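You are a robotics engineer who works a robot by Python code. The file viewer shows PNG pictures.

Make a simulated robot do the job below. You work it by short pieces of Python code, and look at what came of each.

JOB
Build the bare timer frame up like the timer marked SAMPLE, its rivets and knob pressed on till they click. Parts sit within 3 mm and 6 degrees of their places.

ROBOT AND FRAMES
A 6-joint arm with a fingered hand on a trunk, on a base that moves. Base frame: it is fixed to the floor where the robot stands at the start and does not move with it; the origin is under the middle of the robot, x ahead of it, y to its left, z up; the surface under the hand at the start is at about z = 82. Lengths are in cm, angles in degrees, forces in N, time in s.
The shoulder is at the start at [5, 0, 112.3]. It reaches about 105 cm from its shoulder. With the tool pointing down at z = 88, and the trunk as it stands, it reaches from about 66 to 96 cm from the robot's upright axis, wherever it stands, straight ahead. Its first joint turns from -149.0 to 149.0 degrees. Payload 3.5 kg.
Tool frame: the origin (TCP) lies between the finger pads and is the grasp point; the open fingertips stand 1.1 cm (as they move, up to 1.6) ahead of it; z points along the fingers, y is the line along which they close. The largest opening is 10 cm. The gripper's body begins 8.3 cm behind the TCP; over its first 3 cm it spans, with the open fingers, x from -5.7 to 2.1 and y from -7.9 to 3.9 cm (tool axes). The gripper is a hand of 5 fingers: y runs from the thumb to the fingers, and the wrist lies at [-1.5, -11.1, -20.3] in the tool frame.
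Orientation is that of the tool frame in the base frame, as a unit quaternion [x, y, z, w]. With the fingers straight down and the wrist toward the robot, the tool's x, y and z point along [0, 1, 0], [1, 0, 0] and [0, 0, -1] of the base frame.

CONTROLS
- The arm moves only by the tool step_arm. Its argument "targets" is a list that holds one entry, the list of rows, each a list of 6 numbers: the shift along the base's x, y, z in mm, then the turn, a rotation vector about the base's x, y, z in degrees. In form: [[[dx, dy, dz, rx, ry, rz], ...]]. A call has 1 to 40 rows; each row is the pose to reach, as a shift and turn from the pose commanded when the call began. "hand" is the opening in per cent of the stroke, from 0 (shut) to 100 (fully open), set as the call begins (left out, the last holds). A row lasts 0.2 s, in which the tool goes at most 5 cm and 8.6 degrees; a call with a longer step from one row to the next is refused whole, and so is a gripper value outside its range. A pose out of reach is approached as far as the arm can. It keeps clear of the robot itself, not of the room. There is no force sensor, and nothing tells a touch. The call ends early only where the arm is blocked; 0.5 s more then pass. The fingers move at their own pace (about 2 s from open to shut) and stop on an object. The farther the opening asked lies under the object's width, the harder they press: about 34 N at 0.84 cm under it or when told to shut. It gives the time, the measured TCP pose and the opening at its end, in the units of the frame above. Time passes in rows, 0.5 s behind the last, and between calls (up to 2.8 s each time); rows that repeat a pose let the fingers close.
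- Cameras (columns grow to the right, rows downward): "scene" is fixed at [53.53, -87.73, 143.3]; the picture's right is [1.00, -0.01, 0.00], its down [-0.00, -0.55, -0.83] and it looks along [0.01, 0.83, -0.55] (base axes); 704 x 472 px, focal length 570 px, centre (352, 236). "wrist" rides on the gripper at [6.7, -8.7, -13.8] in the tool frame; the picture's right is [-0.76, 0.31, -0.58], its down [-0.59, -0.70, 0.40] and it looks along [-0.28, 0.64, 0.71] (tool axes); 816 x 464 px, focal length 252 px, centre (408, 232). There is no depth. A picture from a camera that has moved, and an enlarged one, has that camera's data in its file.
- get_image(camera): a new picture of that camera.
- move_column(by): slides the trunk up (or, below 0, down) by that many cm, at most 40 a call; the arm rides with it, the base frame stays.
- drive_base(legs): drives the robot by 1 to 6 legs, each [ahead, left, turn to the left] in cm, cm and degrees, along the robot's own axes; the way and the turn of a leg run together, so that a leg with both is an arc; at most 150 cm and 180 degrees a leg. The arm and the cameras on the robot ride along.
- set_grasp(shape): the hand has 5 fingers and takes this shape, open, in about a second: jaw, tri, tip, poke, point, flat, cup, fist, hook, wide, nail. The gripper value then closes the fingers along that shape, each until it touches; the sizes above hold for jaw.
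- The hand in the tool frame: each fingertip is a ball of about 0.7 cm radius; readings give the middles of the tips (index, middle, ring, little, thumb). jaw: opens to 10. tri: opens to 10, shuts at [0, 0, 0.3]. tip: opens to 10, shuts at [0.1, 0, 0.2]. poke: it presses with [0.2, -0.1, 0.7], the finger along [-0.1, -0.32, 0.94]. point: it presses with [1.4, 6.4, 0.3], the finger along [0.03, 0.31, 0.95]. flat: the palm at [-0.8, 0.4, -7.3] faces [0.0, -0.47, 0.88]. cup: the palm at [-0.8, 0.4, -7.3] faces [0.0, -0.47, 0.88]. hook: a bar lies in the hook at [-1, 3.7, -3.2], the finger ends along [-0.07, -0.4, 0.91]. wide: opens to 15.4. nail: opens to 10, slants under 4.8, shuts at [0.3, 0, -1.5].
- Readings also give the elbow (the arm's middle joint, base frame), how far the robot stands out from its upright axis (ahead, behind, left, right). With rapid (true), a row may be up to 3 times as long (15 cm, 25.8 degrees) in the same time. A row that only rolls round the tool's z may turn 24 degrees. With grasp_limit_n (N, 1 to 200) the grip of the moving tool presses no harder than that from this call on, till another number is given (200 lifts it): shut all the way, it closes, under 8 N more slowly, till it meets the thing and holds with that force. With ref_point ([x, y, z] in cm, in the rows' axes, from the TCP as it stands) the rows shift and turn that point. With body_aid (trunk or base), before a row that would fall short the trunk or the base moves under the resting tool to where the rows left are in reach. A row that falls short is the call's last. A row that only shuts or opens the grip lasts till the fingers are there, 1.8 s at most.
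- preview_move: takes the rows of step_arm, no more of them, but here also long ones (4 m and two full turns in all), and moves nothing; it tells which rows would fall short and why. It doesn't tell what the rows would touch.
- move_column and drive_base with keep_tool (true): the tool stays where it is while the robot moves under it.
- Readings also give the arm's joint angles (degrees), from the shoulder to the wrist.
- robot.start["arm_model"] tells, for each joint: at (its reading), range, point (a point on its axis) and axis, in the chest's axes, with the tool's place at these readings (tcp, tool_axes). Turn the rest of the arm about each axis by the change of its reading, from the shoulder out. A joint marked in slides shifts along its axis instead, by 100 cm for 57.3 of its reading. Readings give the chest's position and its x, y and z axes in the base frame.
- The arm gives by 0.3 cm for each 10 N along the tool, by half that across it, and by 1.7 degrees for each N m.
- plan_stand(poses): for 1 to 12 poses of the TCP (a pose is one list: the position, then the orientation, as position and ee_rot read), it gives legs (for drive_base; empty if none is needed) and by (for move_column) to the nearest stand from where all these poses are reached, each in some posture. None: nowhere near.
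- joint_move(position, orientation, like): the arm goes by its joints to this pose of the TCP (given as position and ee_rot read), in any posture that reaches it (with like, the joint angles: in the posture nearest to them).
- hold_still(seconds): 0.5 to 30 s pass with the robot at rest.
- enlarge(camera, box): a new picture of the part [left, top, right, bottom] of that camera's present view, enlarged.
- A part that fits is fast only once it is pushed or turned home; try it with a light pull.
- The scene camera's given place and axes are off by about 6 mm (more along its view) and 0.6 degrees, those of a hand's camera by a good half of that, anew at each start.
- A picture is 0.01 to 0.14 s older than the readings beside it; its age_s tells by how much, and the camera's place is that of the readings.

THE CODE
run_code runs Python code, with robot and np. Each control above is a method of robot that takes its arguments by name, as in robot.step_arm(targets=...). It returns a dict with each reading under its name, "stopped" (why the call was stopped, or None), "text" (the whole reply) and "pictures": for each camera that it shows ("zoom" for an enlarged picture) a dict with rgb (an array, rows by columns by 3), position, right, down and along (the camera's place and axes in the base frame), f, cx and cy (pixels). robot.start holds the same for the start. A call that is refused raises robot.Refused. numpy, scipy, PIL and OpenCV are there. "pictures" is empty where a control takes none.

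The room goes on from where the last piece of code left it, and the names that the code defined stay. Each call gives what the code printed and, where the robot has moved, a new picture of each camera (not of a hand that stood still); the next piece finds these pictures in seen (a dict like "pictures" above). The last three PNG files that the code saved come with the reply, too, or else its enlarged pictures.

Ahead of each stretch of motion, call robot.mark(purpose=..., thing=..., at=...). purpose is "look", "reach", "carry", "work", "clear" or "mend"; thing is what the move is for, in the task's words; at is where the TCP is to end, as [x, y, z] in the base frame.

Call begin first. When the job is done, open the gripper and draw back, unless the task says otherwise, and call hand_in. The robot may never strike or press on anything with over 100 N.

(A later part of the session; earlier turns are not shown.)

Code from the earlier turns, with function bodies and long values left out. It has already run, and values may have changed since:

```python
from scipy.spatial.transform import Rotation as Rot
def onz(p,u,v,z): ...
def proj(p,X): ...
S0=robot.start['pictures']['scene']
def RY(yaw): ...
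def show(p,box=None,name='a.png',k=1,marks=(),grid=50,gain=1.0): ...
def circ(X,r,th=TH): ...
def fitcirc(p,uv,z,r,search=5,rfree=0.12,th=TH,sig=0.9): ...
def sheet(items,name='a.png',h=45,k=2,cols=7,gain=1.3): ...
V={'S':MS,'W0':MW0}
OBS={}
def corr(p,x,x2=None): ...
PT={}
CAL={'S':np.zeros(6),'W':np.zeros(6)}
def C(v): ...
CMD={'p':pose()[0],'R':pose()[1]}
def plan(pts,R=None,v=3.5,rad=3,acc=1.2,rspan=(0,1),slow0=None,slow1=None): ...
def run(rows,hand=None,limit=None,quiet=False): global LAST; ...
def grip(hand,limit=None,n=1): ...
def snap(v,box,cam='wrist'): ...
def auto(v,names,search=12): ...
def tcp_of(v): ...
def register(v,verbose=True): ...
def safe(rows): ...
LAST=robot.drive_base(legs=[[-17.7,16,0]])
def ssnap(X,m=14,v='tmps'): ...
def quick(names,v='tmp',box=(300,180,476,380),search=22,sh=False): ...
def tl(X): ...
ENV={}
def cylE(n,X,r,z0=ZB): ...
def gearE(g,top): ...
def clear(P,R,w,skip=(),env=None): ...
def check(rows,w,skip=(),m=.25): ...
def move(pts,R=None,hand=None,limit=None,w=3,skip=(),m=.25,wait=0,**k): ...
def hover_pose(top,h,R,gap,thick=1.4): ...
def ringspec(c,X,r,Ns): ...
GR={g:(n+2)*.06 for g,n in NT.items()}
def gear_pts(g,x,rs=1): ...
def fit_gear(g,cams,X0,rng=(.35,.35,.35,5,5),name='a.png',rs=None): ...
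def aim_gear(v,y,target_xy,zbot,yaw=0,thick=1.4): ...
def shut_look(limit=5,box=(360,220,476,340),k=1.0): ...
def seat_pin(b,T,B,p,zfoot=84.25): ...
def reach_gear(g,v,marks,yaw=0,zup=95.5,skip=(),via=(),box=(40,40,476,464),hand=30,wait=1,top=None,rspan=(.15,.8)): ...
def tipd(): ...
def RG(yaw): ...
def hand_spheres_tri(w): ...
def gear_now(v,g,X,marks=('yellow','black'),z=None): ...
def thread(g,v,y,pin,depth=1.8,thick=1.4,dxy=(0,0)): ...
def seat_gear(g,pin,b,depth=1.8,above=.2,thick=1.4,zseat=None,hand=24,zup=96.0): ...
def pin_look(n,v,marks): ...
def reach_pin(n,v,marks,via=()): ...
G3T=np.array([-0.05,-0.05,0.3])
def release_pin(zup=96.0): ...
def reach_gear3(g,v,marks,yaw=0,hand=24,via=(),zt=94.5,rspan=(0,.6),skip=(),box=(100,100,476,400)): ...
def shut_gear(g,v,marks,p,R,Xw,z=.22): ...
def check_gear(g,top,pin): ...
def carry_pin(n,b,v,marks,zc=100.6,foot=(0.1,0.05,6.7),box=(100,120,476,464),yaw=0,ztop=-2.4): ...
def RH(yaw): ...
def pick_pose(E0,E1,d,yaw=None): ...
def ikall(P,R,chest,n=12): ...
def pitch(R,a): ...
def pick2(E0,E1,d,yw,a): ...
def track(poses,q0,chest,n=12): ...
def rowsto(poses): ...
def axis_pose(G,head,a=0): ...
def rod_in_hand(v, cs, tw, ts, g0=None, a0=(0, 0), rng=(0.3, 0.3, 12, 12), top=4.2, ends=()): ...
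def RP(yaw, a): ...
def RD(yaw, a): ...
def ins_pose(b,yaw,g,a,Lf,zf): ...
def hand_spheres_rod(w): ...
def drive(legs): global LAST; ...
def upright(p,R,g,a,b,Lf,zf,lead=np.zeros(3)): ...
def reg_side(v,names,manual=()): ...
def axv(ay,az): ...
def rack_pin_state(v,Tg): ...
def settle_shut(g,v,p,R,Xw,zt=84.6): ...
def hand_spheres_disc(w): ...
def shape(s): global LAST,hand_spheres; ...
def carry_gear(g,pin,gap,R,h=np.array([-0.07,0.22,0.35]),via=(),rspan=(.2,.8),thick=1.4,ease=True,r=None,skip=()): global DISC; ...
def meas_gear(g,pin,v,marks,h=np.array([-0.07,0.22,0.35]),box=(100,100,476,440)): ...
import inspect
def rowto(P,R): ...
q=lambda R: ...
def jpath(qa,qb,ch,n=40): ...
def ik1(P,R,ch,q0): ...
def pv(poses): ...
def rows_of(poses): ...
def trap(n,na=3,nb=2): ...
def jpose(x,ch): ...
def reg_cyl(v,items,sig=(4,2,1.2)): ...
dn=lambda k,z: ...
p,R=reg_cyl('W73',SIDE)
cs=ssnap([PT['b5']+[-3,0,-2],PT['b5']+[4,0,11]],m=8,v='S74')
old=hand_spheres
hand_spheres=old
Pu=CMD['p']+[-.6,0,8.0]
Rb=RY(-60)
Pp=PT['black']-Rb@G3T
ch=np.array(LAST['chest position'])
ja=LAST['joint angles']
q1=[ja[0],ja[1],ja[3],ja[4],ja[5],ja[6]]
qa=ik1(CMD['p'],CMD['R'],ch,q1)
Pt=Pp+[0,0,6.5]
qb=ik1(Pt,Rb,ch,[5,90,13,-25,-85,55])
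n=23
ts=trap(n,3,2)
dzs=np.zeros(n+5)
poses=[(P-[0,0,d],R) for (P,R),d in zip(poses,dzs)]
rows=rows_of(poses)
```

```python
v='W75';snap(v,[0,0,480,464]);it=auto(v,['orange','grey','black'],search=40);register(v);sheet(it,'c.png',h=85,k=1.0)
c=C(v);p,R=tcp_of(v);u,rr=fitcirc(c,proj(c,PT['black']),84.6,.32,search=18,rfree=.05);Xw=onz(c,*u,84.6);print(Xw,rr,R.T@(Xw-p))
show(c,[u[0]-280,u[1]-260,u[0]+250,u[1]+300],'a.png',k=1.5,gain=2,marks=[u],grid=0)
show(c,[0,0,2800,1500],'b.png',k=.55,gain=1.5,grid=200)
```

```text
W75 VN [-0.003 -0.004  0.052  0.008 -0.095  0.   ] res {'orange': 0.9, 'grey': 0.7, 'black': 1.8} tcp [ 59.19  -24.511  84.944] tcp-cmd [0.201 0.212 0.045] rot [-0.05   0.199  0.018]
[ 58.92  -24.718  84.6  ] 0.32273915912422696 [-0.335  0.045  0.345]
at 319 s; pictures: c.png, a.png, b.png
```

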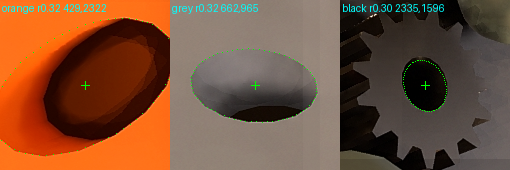

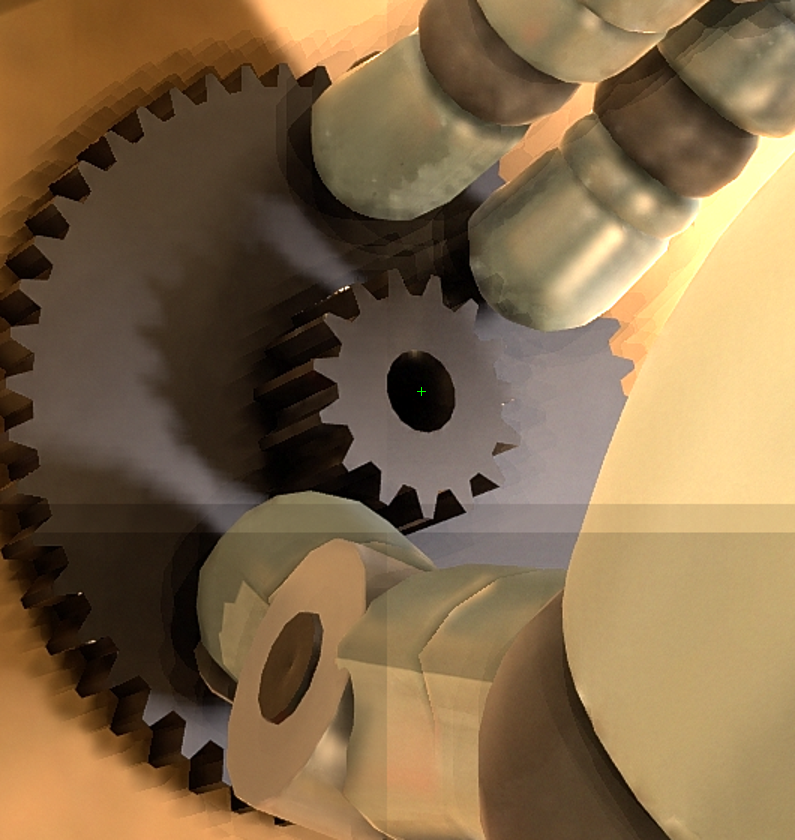

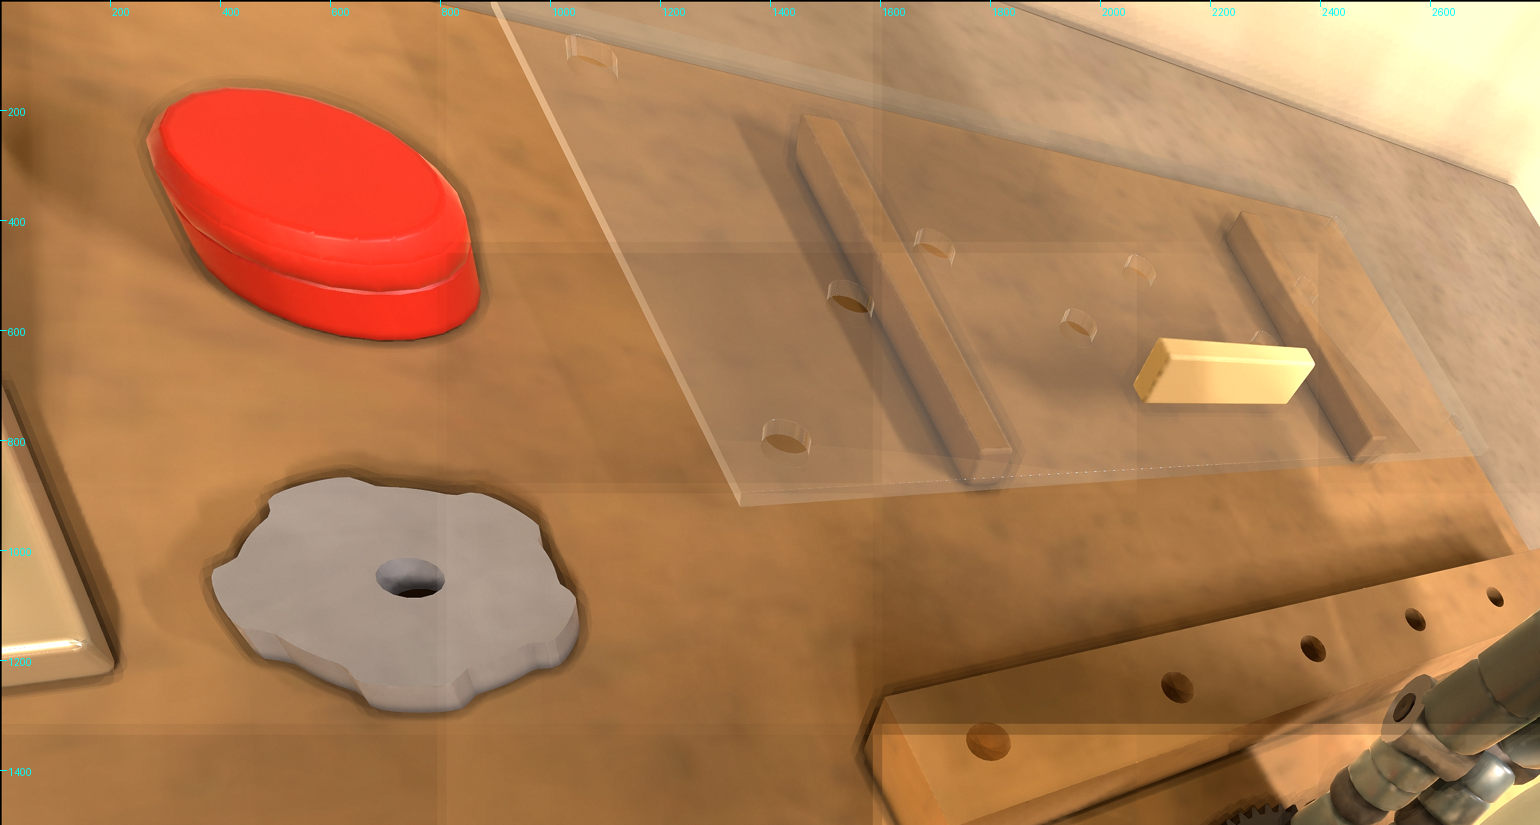

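```python
CMD['p'],CMD['R']=p.copy(),R.copy()
RX=lambda a_:Rot.from_euler('x',a_,degrees=True).as_matrix()
Rn=Rb@RX(-3);Pn=Xw-Rn@np.array([-.05,.05,.16]);r1=rowto(Pn,Rn);print(r1)
robot.mark(purpose='reach',thing='black gear',at=Pn.round(2).tolist())
safe([r1]);run([r1]*4,hand=0,limit=3)
v='W76';p,R=quick(['grey'],v,box=(60,130,476,380));c=C(v)
u,rr=fitcirc(c,proj(c,p+R@[-.07,.2,.2]),84.6,.32,search=18,rfree=.05);Xw=onz(c,*u,84.6);print(Xw,'r',rr,'in tool',R.T@(Xw-p))
T=p+np.array(LAST['fingertips'])@R.T;print(T[[0,1,4]]-Xw,np.linalg.norm((T[[0,1,4]]-Xw)[:,:2],axis=1))
show(c,[u[0]-280,u[1]-260,u[0]+250,u[1]+300],'a.png',k=1.5,gain=2,marks=[u],grid=0)
```

```text
[-2.551 -1.315 -1.871 -2.548 -1.699 -0.013]
t 320.1 rows 4 pos [ 58.79 -24.7   84.83] err [-0.145 -0.057  0.073] rot err [ 0.397 -0.035  0.164] w 1.3 tips [0.82, 1.39, 0.41] [-0.81, 1.12, 0.4] [0.02, -1.44, 0.13] stop None
W76 VN [ 0.013 -0.006  0.009  0.027  0.087  0.014] res {'grey': 0.1} tcp [ 58.926 -24.661  84.94 ] tcp-cmd [-0.008 -0.018  0.183] rot [0.43  0.018 0.015]
[ 58.973 -24.785  84.6  ] r 0.32432105865220967 in tool [-0.023  0.116  0.346]
[[ 1.368 -0.683 -0.003]
 [-0.179 -1.264 -0.011]
 [-0.746  1.376  0.145]] [1.529 1.277 1.565]
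at 320 s; pictures: scene, wrist, a.png
```

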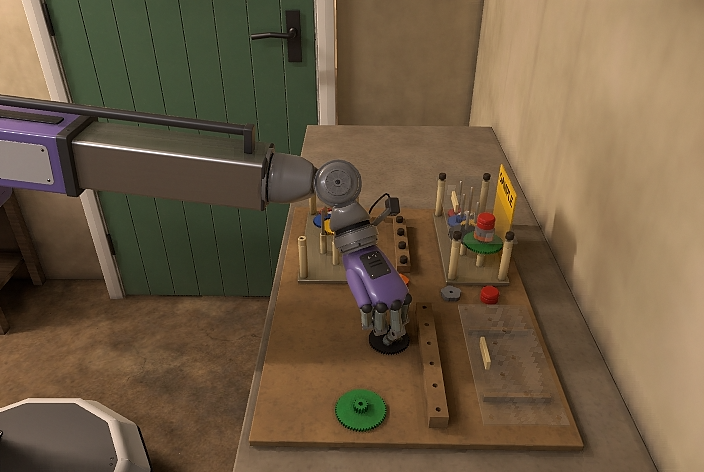

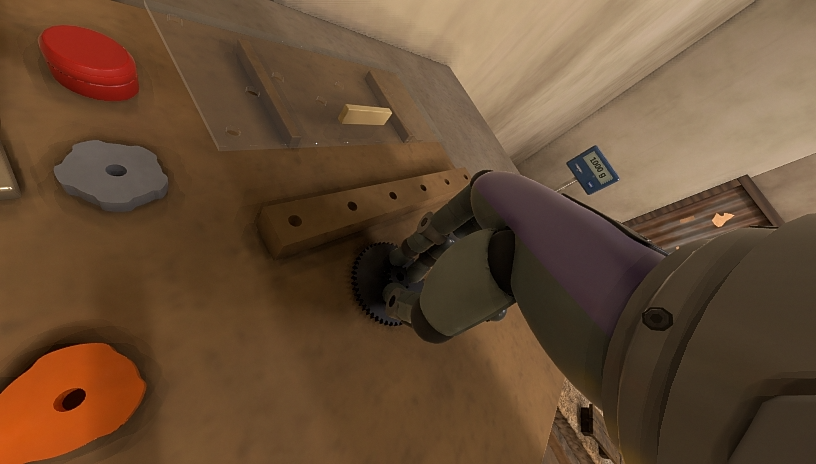

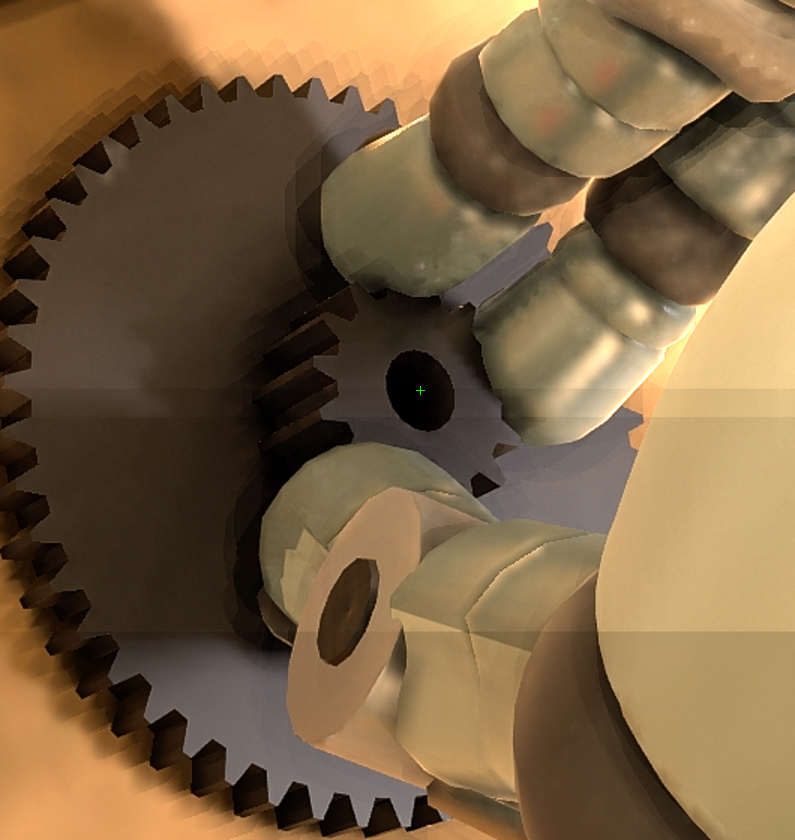

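```python
Rc=RY(-4)@RX(-3);h=np.array([-.05,.17,.38]);g_='black';pin='pin5'
p0=CMD['p'].copy();Ph=hover_pose(PT[pin],h,Rc,.85);zc=Ph[2]+.3
ENV.pop(g_,None);ENV.pop(g_+'w',None);DISC=(h,GR[g_],1.4)
rows=plan([np.r_[p0[:2]+[-1,1],zc],Ph],Rc,rad=[5],slow0=(1.0,.9),rspan=(.05,.95),v=4.4,acc=1.6);print(len(rows),np.linalg.norm(np.diff(rows[:,3:],axis=0),axis=1).max())
check(rows,1.4,('board','table'),.4)
rows=np.vstack([[[0,0,z,0,0,0] for z in(1,2.2)],rows[rows[:,2]>3]]);safe(rows)
robot.mark(purpose='carry',thing='black gear onto its pin',at=Ph.round(2).tolist())
run(rows,limit=2);DISC=None;print(tipd())
p,R,y=meas_gear('black','pin5','W77',['pFL','pFR'],h=h+[0,0,.05])
```

```text
14 7.717359361120042
clearance (0.83, 'pin5', 'part', [49.2, -4.5, 95.7])
t 323.7 rows 16 pos [48.07 -2.5  95.63] err [-0.103 -0.101 -0.061] rot err [0.107 0.077 0.03 ] w 0.0 tips [0.73, 0.59, 0.26] [-0.87, 0.4, 0.37] [0.06, -0.44, 0.27] stop None
1.228779882647824
W77 VN [-0.023 -0.009  0.034 -0.112 -0.141  0.003] res {'pFL': 1.3, 'pFR': 1.4} tcp [48.031 -2.388 95.659] tcp-cmd [-0.142  0.011 -0.031] rot [0.151 0.229 0.023]
black top [48.707 -2.927 94.677] tilt [ 4.538 -3.46 ] phase [0.147 0.991]
in tool [-0.493  0.664  1.014] off pin [ 0.348 -0.465]
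at 324 s; pictures: scene, wrist, c.png, a.png, b.png
```

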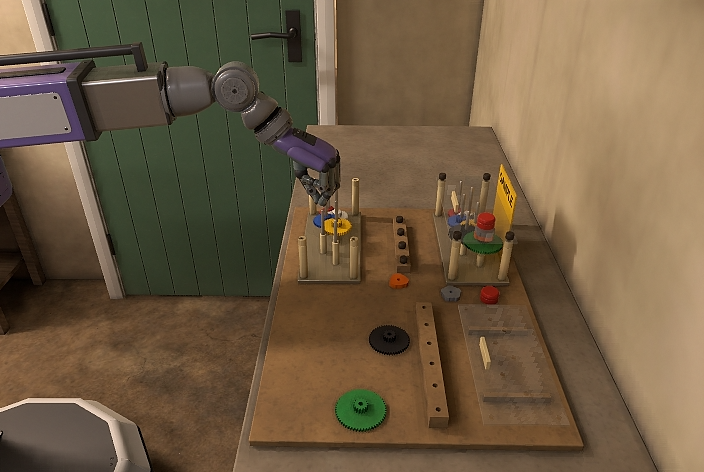

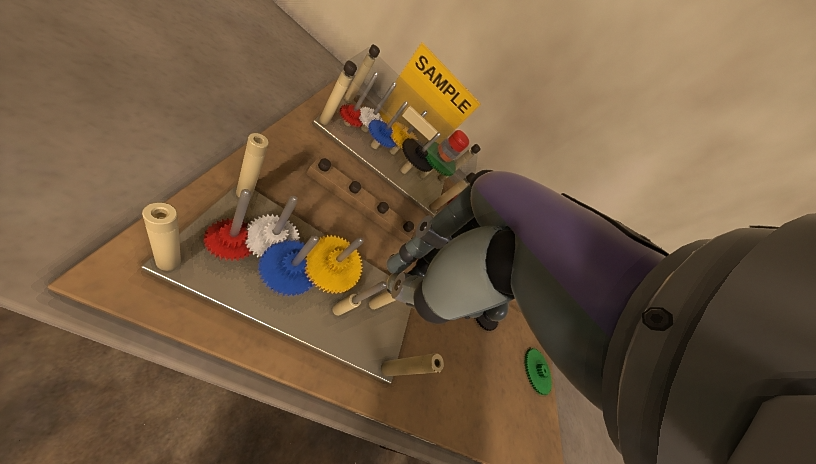

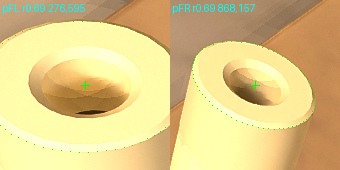

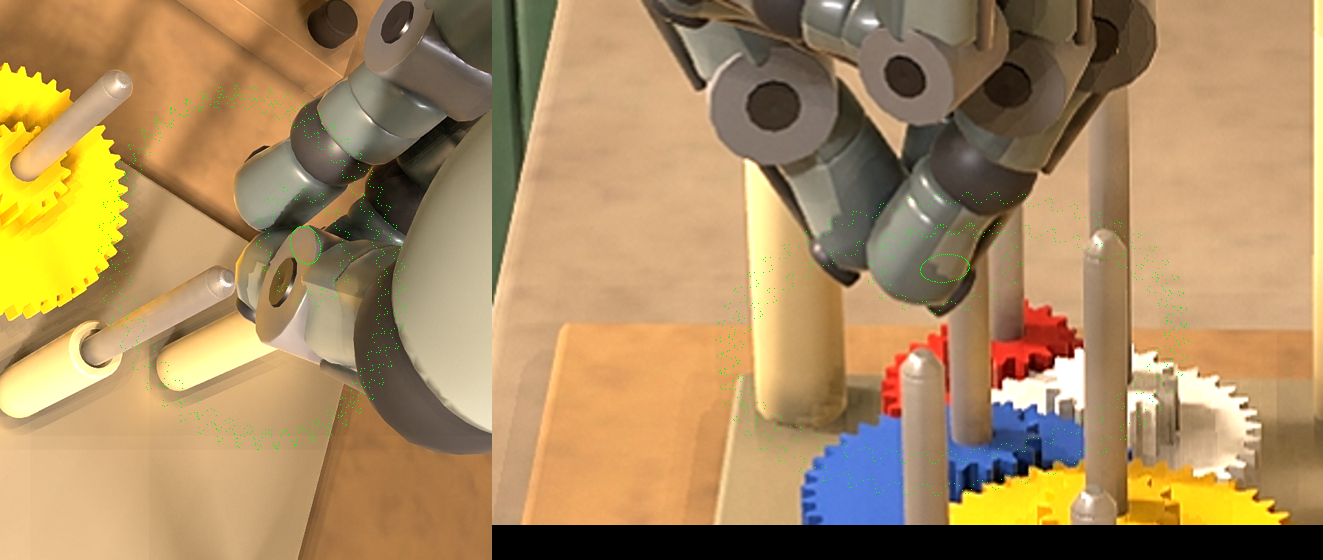

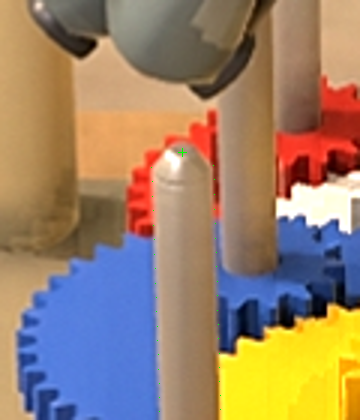

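```python
X=PT['black'].copy();cs=ssnap([X+[4.5,3,1],X-[4.5,3,1.5]],m=8,v='S77b')
u,rr=fitcirc(cs,proj(cs,X),84.6,.32,search=18,rfree=.05);Xn=onz(cs,*u,84.6);print(Xn,rr)
show(cs,None,'b.png',k=2.5,gain=2.2,marks=[u,proj(cs,circ(Xn-[0,0,.9],3.12))])
for v in [k for k in V if k.startswith('W') and k[1:3].isdigit() and 44<=int(k[1:3])<=68]:
    t=np.array(V[v]['tips']);p_,R_=V[v]['tcp']
    if t[1][2]>-.5: print(v,p_,t[[0,1,4]].tolist(),np.degrees(np.arcsin(R_[2,:2])).round(1))
```

```text
[ 58.988 -24.835  84.6  ] 0.32054738561500956
W65 [ 46.27 -15.27  85.06] [[0.92, 1.87, 0.35], [-0.92, 2.05, 0.34], [-0.04, -2.08, 0.28]] [-0.1 -0.1]
W66 [ 45.86 -15.47  84.96] [[0.93, 1.54, 0.44], [-0.87, 0.99, 0.22], [-0.01, -1.34, 0.16]] [-0.1 -0.1]
W67 [50.32  0.65 96.51] [[0.7, 1.33, 0.36], [-0.89, 0.93, 0.41], [0.11, -1.29, 0.29]] [-0.2 -0.2]
W68 [50.67  0.68 96.22] [[0.84, 1.89, 0.38], [-0.82, 2.02, 0.4], [-0.06, -1.99, 0.27]] [ 0.  -3.7]
at 324 s; pictures: b.png
```

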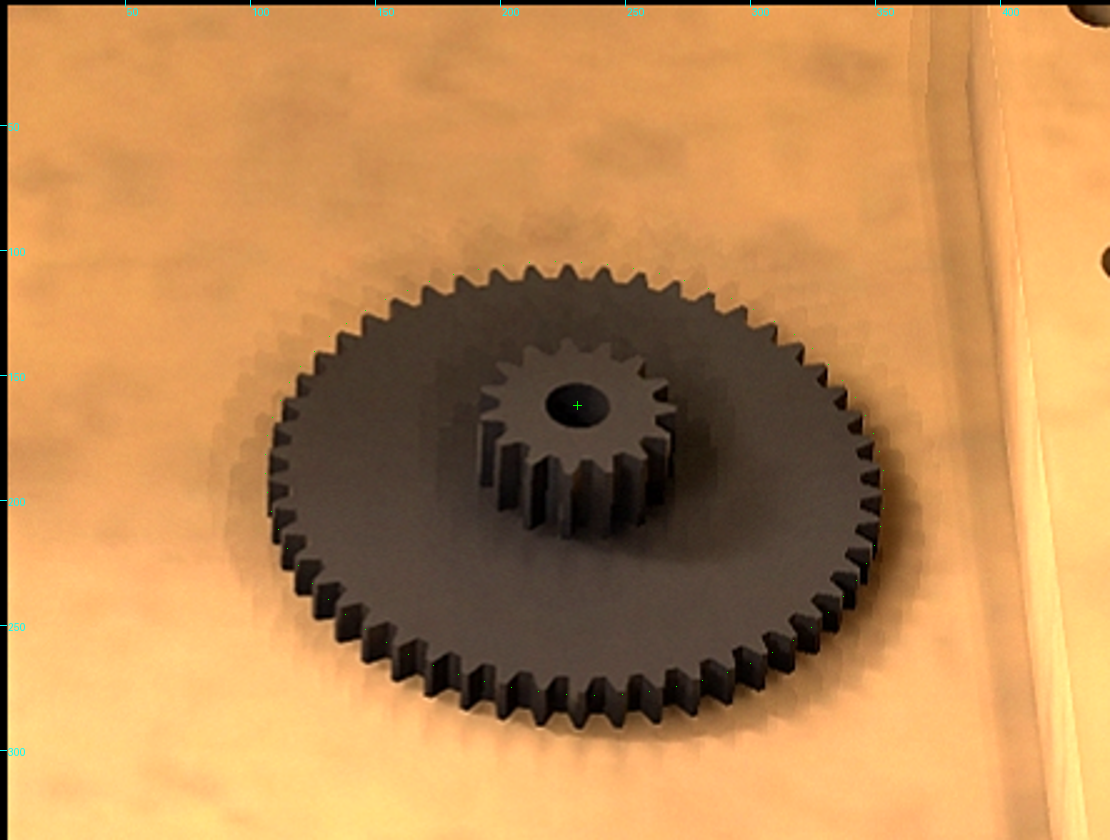

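```python
PT['black']=Xn.copy();gearE('black',Xn)
for k in [k for k in OBS if k[1]=='black']: del OBS[k]
CMD['p'],CMD['R']=tcp_of('W77')
Rb=RY(-25);Pp=PT['black']-Rb@np.array([-.05,.05,.38])
robot.mark(purpose='mend',thing='black gear',at=Pp.round(2).tolist())
move([[51,-12,96.2],np.r_[Pp[:2],93],Pp],Rb,hand=23,limit=4,rad=[3,3],w=2.3,skip=('black','blackw','board'),slow1=(2,.8),rspan=(0,.6),m=.4)
v='W78';snap(v,[0,60,480,400]);c=C(v);print([(n,proj(c,PT[n]).round()) for n in('orange','grey','pNR')],c['rgb'].shape)
it=auto(v,['orange','grey','black'],search=30);register(v);sheet(it,'c.png',h=85,k=1.0)
c=C(v);p,R=tcp_of(v);u,rr=fitcirc(c,proj(c,PT['black']),84.6,.32,search=18,rfree=.05);Xw=onz(c,*u,84.6);print(Xw,rr,R.T@(Xw-p))
show(c,[u[0]-280,u[1]-260,u[0]+250,u[1]+300],'a.png',k=1.5,gain=2,marks=[u],grid=0)
cs=ssnap([Xw+[4.5,2,3],Xw-[4.5,3,1.5]],m=8,v='S78');show(cs,None,'b.png',k=2.0,gain=2)
```

```text
clearance (0.85, 'rack2', 'index', [59.0, -24.8, 85.0])
t 326.8 rows 14 pos [ 59.   -24.81  84.87] err [ 0.036 -0.042 -0.11 ] rot err [-0.132 -0.22  -0.005] w 2.1 tips [0.88, 1.82, 0.34] [-0.88, 1.82, 0.36] [0.02, -1.98, 0.27] stop None
[('orange', array([848., 776.])), ('grey', array([1580.,  279.])), ('pNR', array([-3131.,  2055.]))] (2040, 2880, 3)
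W78 VN [-0.011  0.018 -0.031 -0.068 -0.09  -0.033] res {'orange': 0.2, 'grey': 0.6, 'black': 0.1} tcp [ 58.992 -24.797  84.991] tcp-cmd [ 0.028 -0.029  0.011] rot [-0.22  -0.197 -0.068]
[ 58.989 -24.835  84.6  ] 0.32263819660307486 [-0.035  0.011  0.391]
at 327 s; pictures: scene, wrist, c.png, a.png, b.png
```

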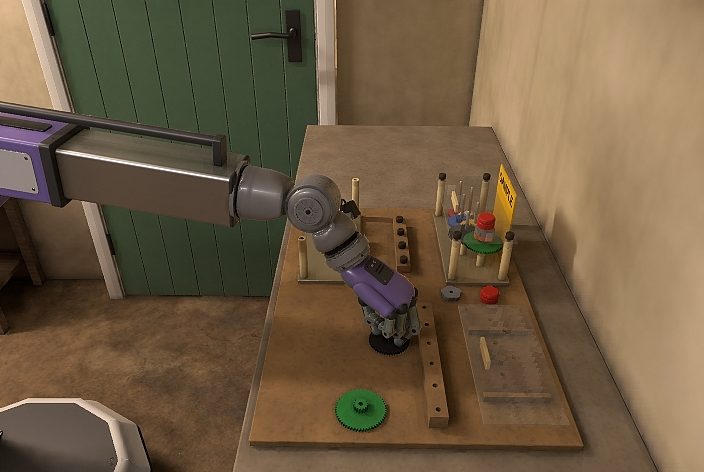

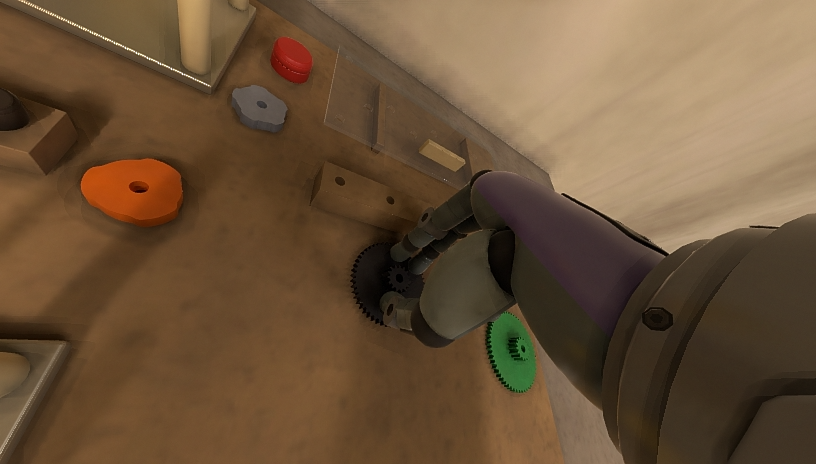

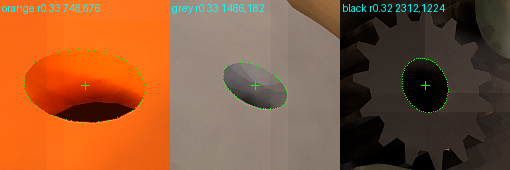

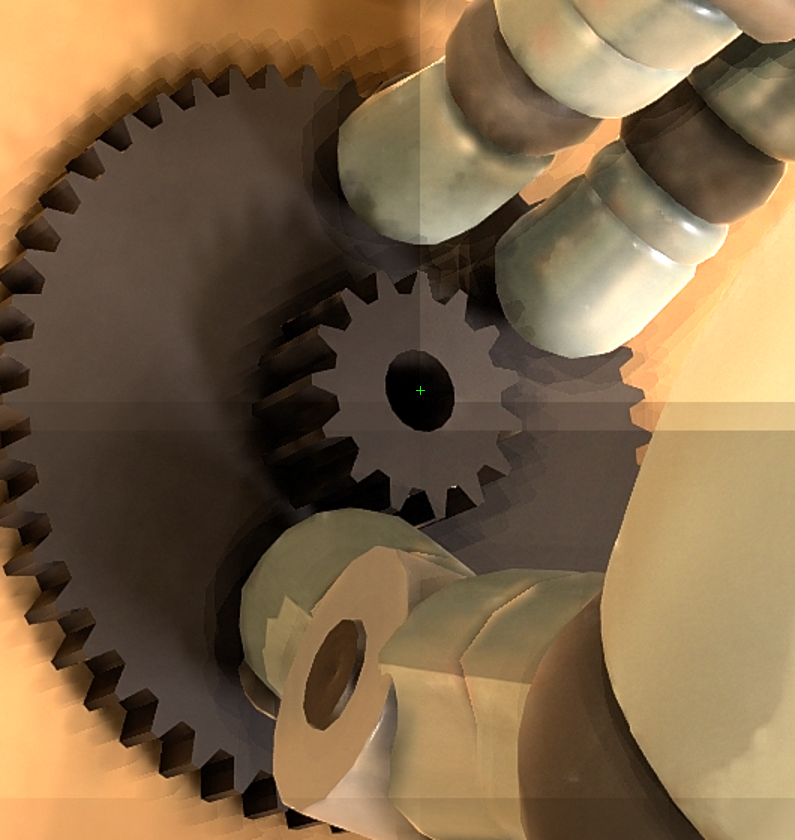

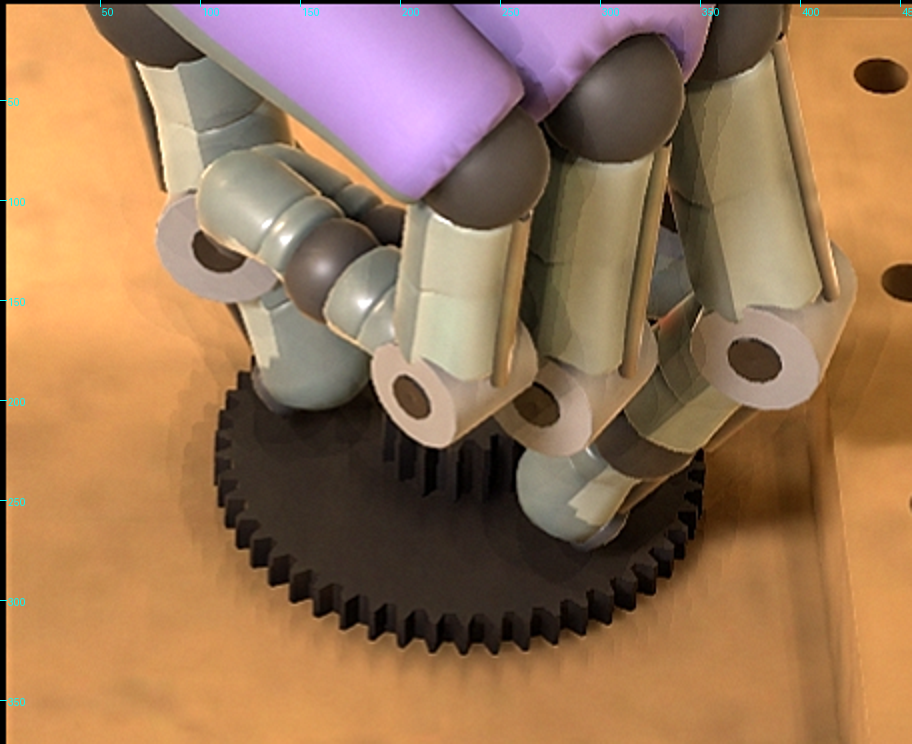

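```python
CMD['p'],CMD['R']=p.copy(),R.copy()
Pn=Xw-Rb@np.array([-.05,.1,.28]);r1=rowto(Pn,Rb);print(r1)
robot.mark(purpose='reach',thing='black gear',at=Pn.round(2).tolist())
run([r1]*6,hand=0,limit=4)
def grip_view(v,g,marks,zt=84.6,box=(0,60,480,400),h0=(-.07,.2,.3),gain=2):
    p,R=quick(marks,v,box=box);c=C(v)
    u,rr=fitcirc(c,proj(c,p+R@np.array(h0)),zt,.32,search=18,rfree=.05);Xw=onz(c,*u,zt);h=R.T@(Xw-p);print(Xw,'r',round(rr,3),'in tool',h)
    t=np.array(LAST['fingertips'])[[0,1,4]]-[.12,0,0];print('tips',t.tolist(),'dist',np.linalg.norm((t-h)[:,:2],axis=1))
    show(c,[u[0]-280,u[1]-260,u[0]+250,u[1]+300],'a.png',k=1.5,gain=gain,marks=[u],grid=0);return p,R,h
p,R,h=grip_view('W79','black',['orange','grey'])
c=C('W67');u=proj(c,tcp_of('W67')[0]+tcp_of('W67')[1]@[-.07,.22,.35]);show(c,[u[0]-280,u[1]-260,u[0]+250,u[1]+300],'b.png',k=1.5,gain=1.2,marks=[u],grid=0)
```

```text
[-0.728  0.494 -1.11   0.22   0.197  0.068]
t 328.5 rows 6 pos [ 58.97 -24.77  84.84] err [ 0.051 -0.022 -0.04 ] rot err [ 0.378 -0.167  0.092] w 1.07 tips [0.76, 1.43, 0.42] [-0.78, 1.02, 0.42] [0.02, -1.33, 0.31] stop None
W79 VN [ 0.008  0.001  0.001  0.065  0.033 -0.024] res {'orange': 0.3, 'grey': 0.4} tcp [ 58.941 -24.758  85.004] tcp-cmd [ 0.022 -0.01   0.124] rot [ 0.19  -0.115 -0.096]
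[ 59.077 -24.807  84.6  ] r 0.324 in tool [0.011 0.143 0.404]
tips [[0.64, 1.43, 0.42], [-0.9, 1.02, 0.42], [-0.09999999999999999, -1.33, 0.31]] dist [1.432 1.264 1.478]
at 329 s; pictures: scene, wrist, a.png, b.png
```

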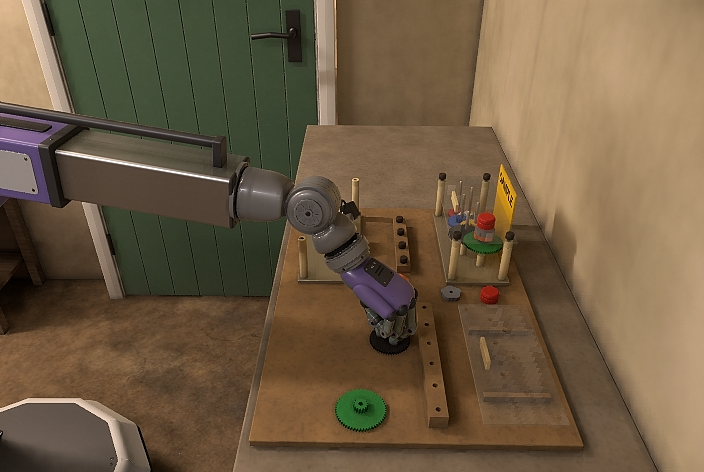

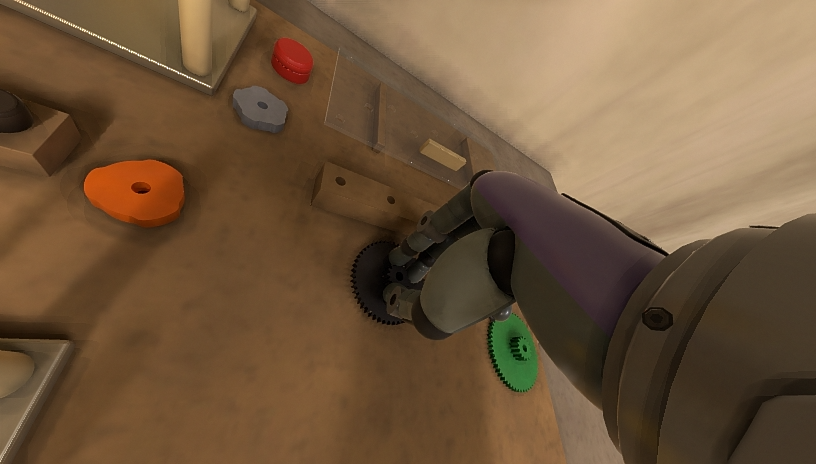

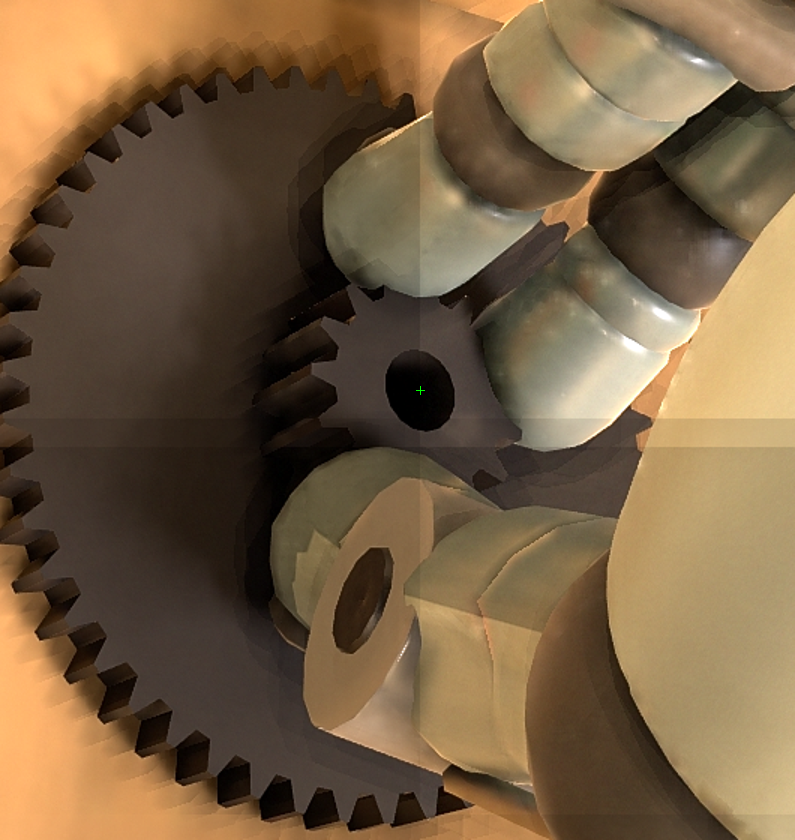

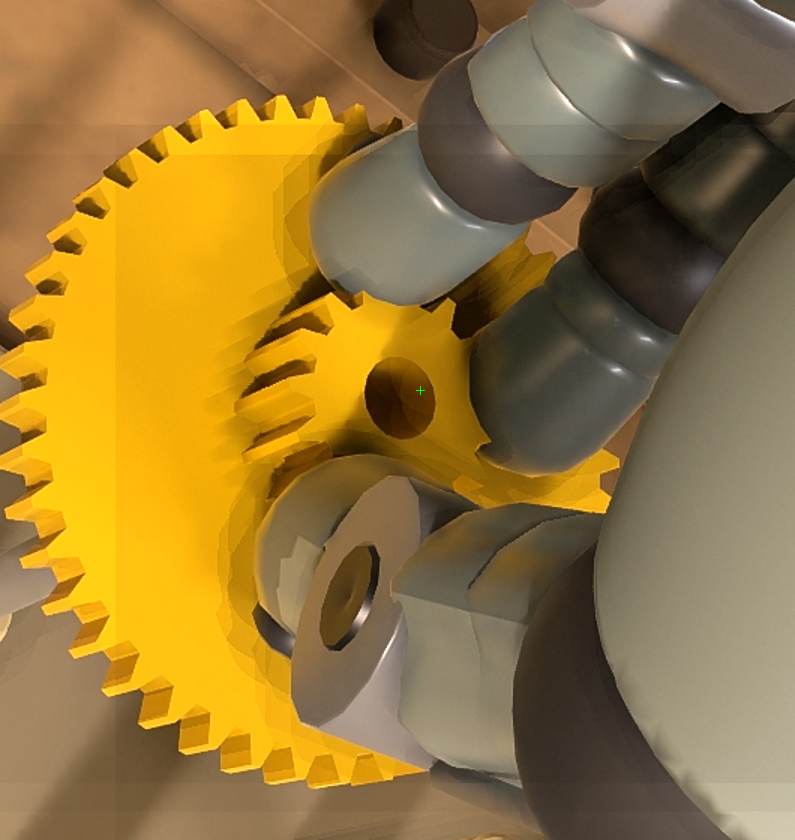

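```python
for v,g_ in(('W65','yellow'),('W66','yellow'),('W67','yellow'),('W75','black'),('W76','black'),('W78','black'),('W79','black')):
    p_,R_=tcp_of(v);c=C(v)
    y_=fit_gear(g_,[c],p_+R_@[-.05,.1,.35],rng=(.4,.4,.45,0,0) if v!='W67' else(.4,.4,.45,8,8),name='c.png' if v=='W79' else 'd.png')
    print(v,'tcp',p_,'in tool',R_.T@(y_[:3]-p_))
c=C('W66');p_,R_=tcp_of('W66');u=proj(c,p_+R_@[0,.15,.3]);show(c,[u[0]-280,u[1]-260,u[0]+250,u[1]+300],'b.png',k=1.5,gain=1.2,marks=[u],grid=0)
```

```text
yellow top [ 46.125 -15.431  84.552] tilt [-0. -0.] phase [0.136 0.921]
W65 tcp [ 46.308 -15.252  85.122] in tool [-0.177 -0.183  0.571]
yellow top [ 46.228 -15.508  84.635] tilt [-0. -0.] phase [0.007 0.887]
W66 tcp [ 46.083 -15.556  84.93 ] in tool [0.048 0.146 0.294]
yellow top [50.437  0.777 96.248] tilt [-0.524 -4.082] phase [0.903 0.849]
W67 tcp [50.328  0.75  96.685] in tool [0.029 0.111 0.436]
black top [ 58.924 -24.697  84.626] tilt [ 0. -0.] phase [0.982 0.116]
W75 tcp [ 59.19  -24.511  84.944] in tool [-0.322  0.029  0.319]
black top [ 58.973 -24.773  84.613] tilt [0. 0.] phase [0.915 0.097]
W76 tcp [ 58.926 -24.661  84.94 ] in tool [-0.016  0.106  0.333]
black top [ 58.991 -24.843  84.589] tilt [ 0. -0.] phase [0.168 0.874]
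W78 tcp [ 58.992 -24.797  84.991] in tool [-0.041  0.017  0.403]
black top [ 59.064 -24.784  84.634] tilt [-0.  0.] phase [0.54  0.693]
W79 tcp [ 58.941 -24.758  85.004] in tool [0.027 0.122 0.371]
at 329 s; pictures: d.png, c.png, b.png
```

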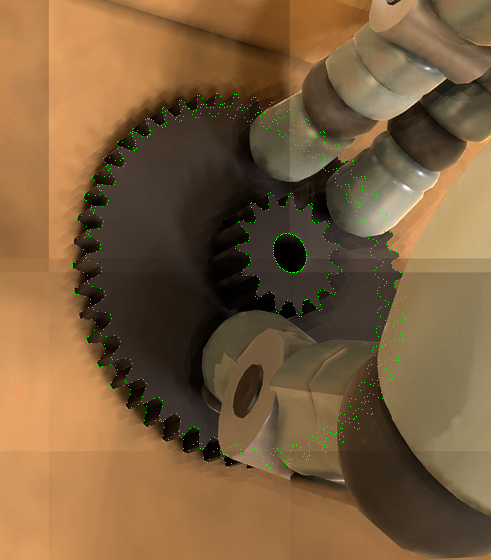

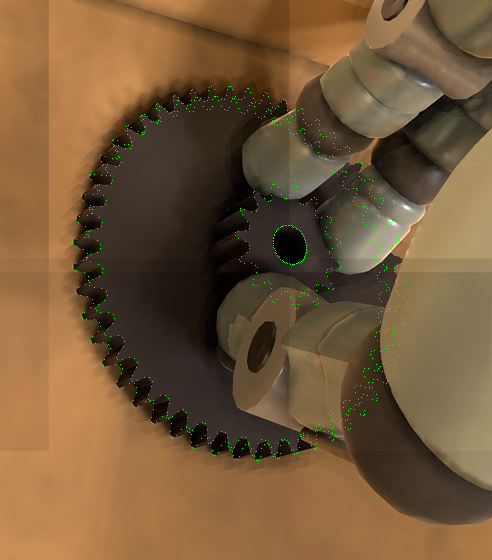

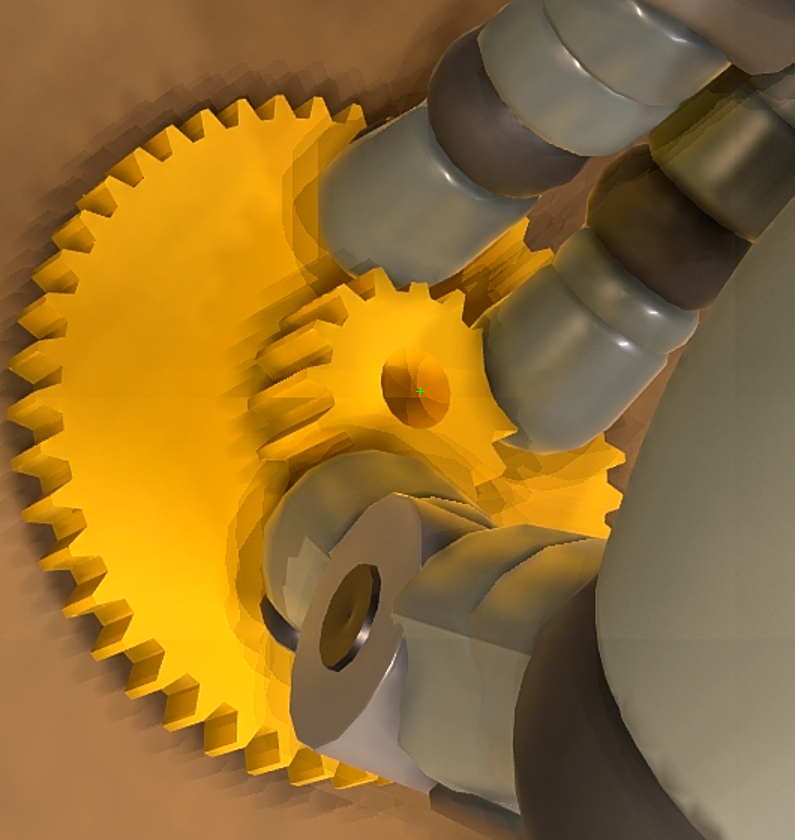

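```python
robot.mark(purpose='carry',thing='black gear onto its pin',at=(CMD['p']+[0,0,.1]).round(2).tolist())
run([[0,0,.5,0,0,0],[0,0,.9,0,0,0]],limit=2.7)
p,R,h=grip_view('W80','black',['orange','grey'])
y_=fit_gear('black',[C('W80')],p+R@[-.05,.1,.35],rng=(.4,.4,.45,4,4),name='c.png');print(R.T@(y_[:3]-p))
```

```text
t 329.4 rows 2 pos [ 58.93 -24.82  84.98] err [ 0.011 -0.072  0.01 ] rot err [ 0.378 -0.167  0.092] w 0.82 tips [0.92, 1.34, 0.43] [-0.94, 1.01, 0.46] [0.02, -1.33, 0.31] stop None
W80 VN [ 0.007 -0.001  0.     0.071  0.025 -0.02 ] res {'orange': 0.3, 'grey': 0.4} tcp [ 58.92  -24.733  85.034] tcp-cmd [0.001 0.014 0.064] rot [ 0.205 -0.091 -0.105]
[ 59.063 -24.782  84.6  ] r 0.324 in tool [0.015 0.15  0.434]
tips [[0.8, 1.34, 0.43], [-1.06, 1.01, 0.46], [-0.09999999999999999, -1.33, 0.31]] dist [1.425 1.377 1.485]
black top [ 59.054 -24.764  84.624] tilt [ 0.127 -0.14 ] phase [0.56  0.699]
[0.027 0.134 0.41 ]
at 329 s; pictures: scene, wrist, a.png, c.png
```

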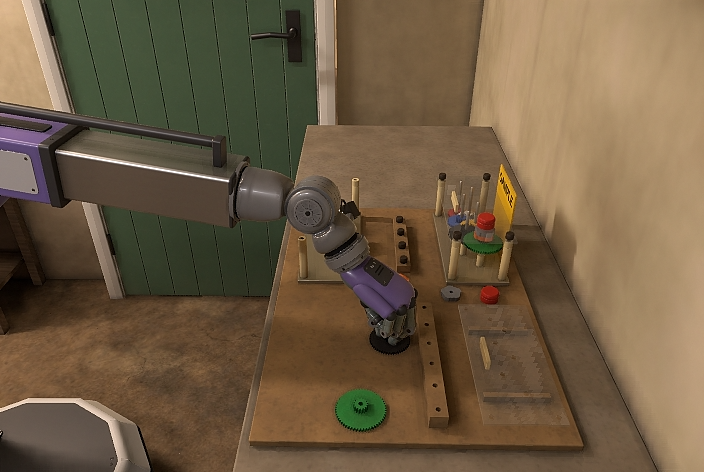

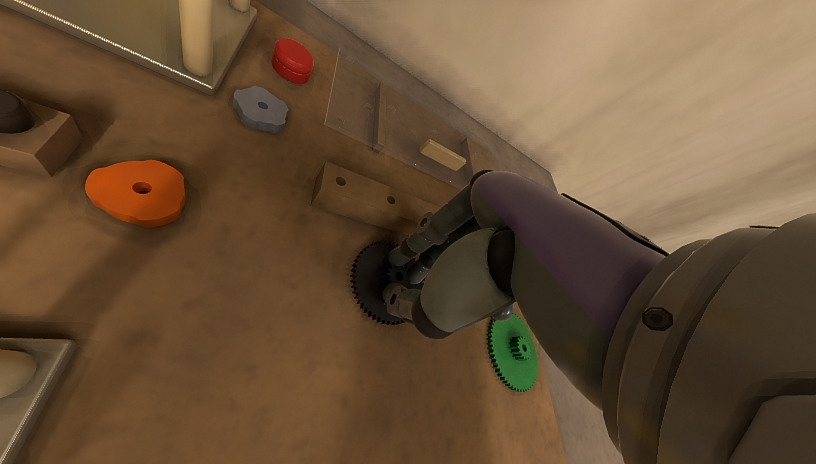

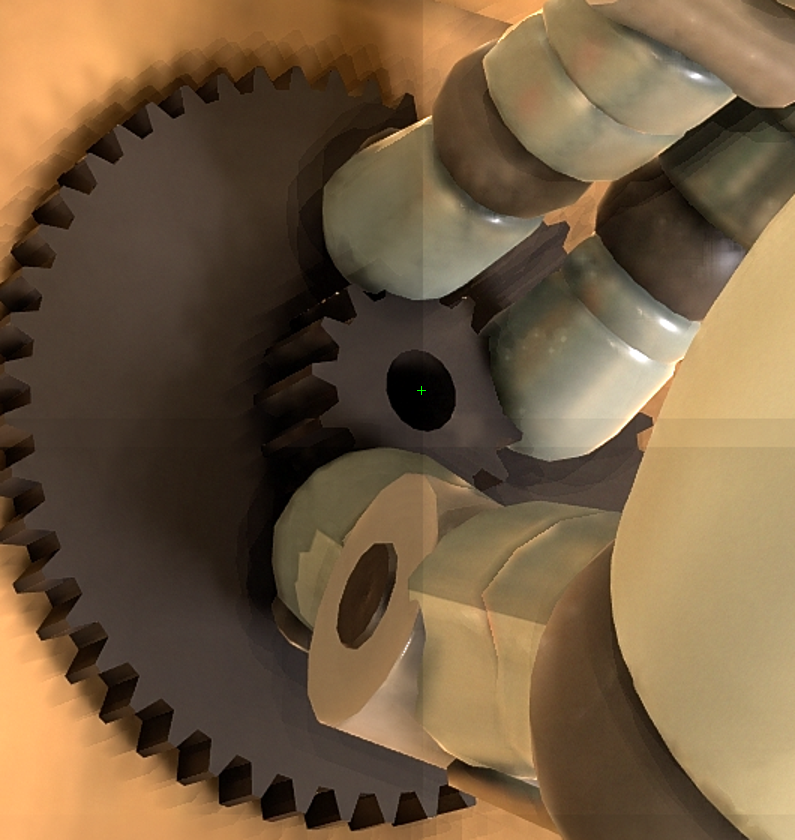

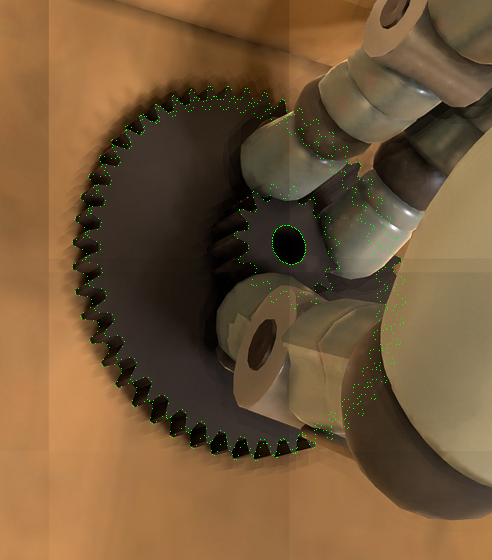

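```python
CMD['p'],CMD['R']=p.copy(),R.copy()
Rc=RY(-4);h=np.array([.02,.14,.45]);g_='black';pin='pin5'
p0=CMD['p'].copy();Ph=hover_pose(PT[pin],h,Rc,.75)
ENV.pop(g_,None);ENV.pop(g_+'w',None);DISC=(h,GR[g_],1.4)
rows=plan([p0+[0,0,2.5],[54.9,-16.3,Ph[2]+.1],Ph],Rc,rad=[2,3],rspan=(.05,.95),v=4.6,acc=1.7,slow0=(.3,.5));print(len(rows),np.linalg.norm(np.diff(np.vstack([np.zeros(6),rows])[:,:3],axis=0),axis=1).round(0))
check(rows,1.4,('board','table'),.4);safe(rows)
robot.mark(purpose='carry',thing='black gear onto its pin',at=Ph.round(2).tolist())
run(rows);DISC=None;print(tipd())
if tipd()>2: p,R,y=meas_gear('black','pin5','W81',['pFL','pFR'],h=h)
```

```text
10 [ 5. 17. 31. 42. 43. 42. 43. 39. 25. 10.]
clearance (0.76, 'pin6', 'part', [48.7, -3.4, 95.7])
t 331.9 rows 10 pos [48.17 -2.69 95.56] err [-0.047 -0.218 -0.11 ] rot err [ 0.006  0.162 -0.212] w 0.01 tips [0.89, 0.62, 0.3] [-0.92, 0.33, 0.49] [0.08, -0.51, 0.26] stop None
1.390898989862312
at 332 s; pictures: scene, wrist
```

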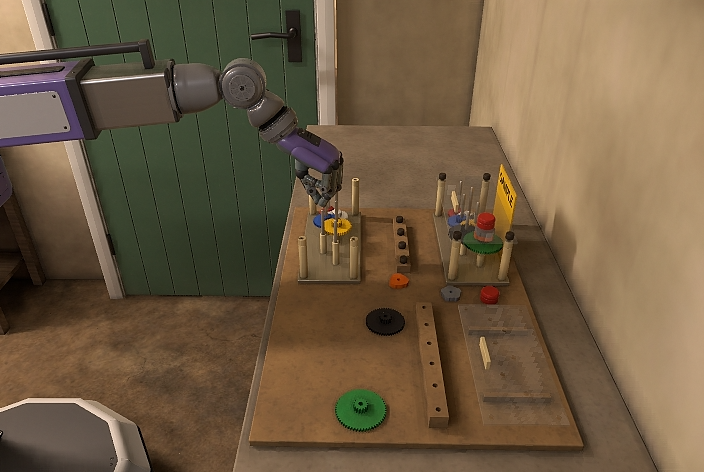

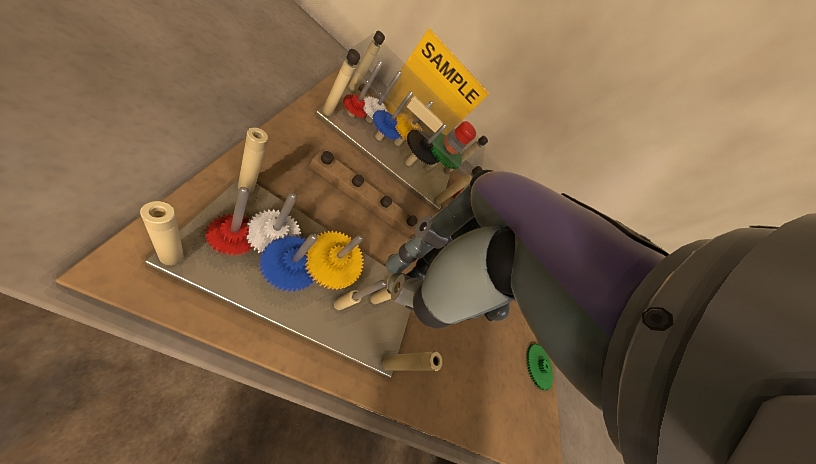

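```python
c0=corr(S0,CAL['S']);X=onz(c0,385,318,84.6);cs=ssnap([X+[4.5,3,1],X-[4.5,3,1.5]],m=8,v='S81')
u,rr=fitcirc(cs,proj(cs,X),84.6,.32,search=30,rfree=.05);Xn=onz(cs,*u,84.6);print(Xn,rr)
show(cs,None,'b.png',k=2,gain=2.2,marks=[u,proj(cs,circ(Xn-[0,0,.9],3.12))])
PT['black']=Xn.copy();gearE('black',Xn)
for k in [k for k in OBS if k[1]=='black']: del OBS[k]
p,R=quick(['pFL','pFR'],'W81',box=(100,100,476,440))
for yaw in(10,0,-4,-15,-25):
    R_=RY(yaw);print(yaw,clear(PT['black']-R_@G3T,R_,2.3,('black','blackw','board')))
```

```text
[ 58.619 -20.762  84.6  ] 0.31510293721467997
W81 VN [-0.016 -0.017  0.115 -0.074 -0.059 -0.055] res {'pFL': 2.2, 'pFR': 3.0} tcp [48.139 -2.534 95.594] tcp-cmd [-0.079 -0.062 -0.076] rot [-0.12   0.322 -0.284]
10 (0.89, 'rack', 'middle')
0 (0.96, 'rack', 'middle')
-4 (1.02, 'rack', 'middle')
-15 (1.1, 'rack', 'index')
-25 (1.12, 'rack', 'index')
at 332 s; pictures: b.png
```

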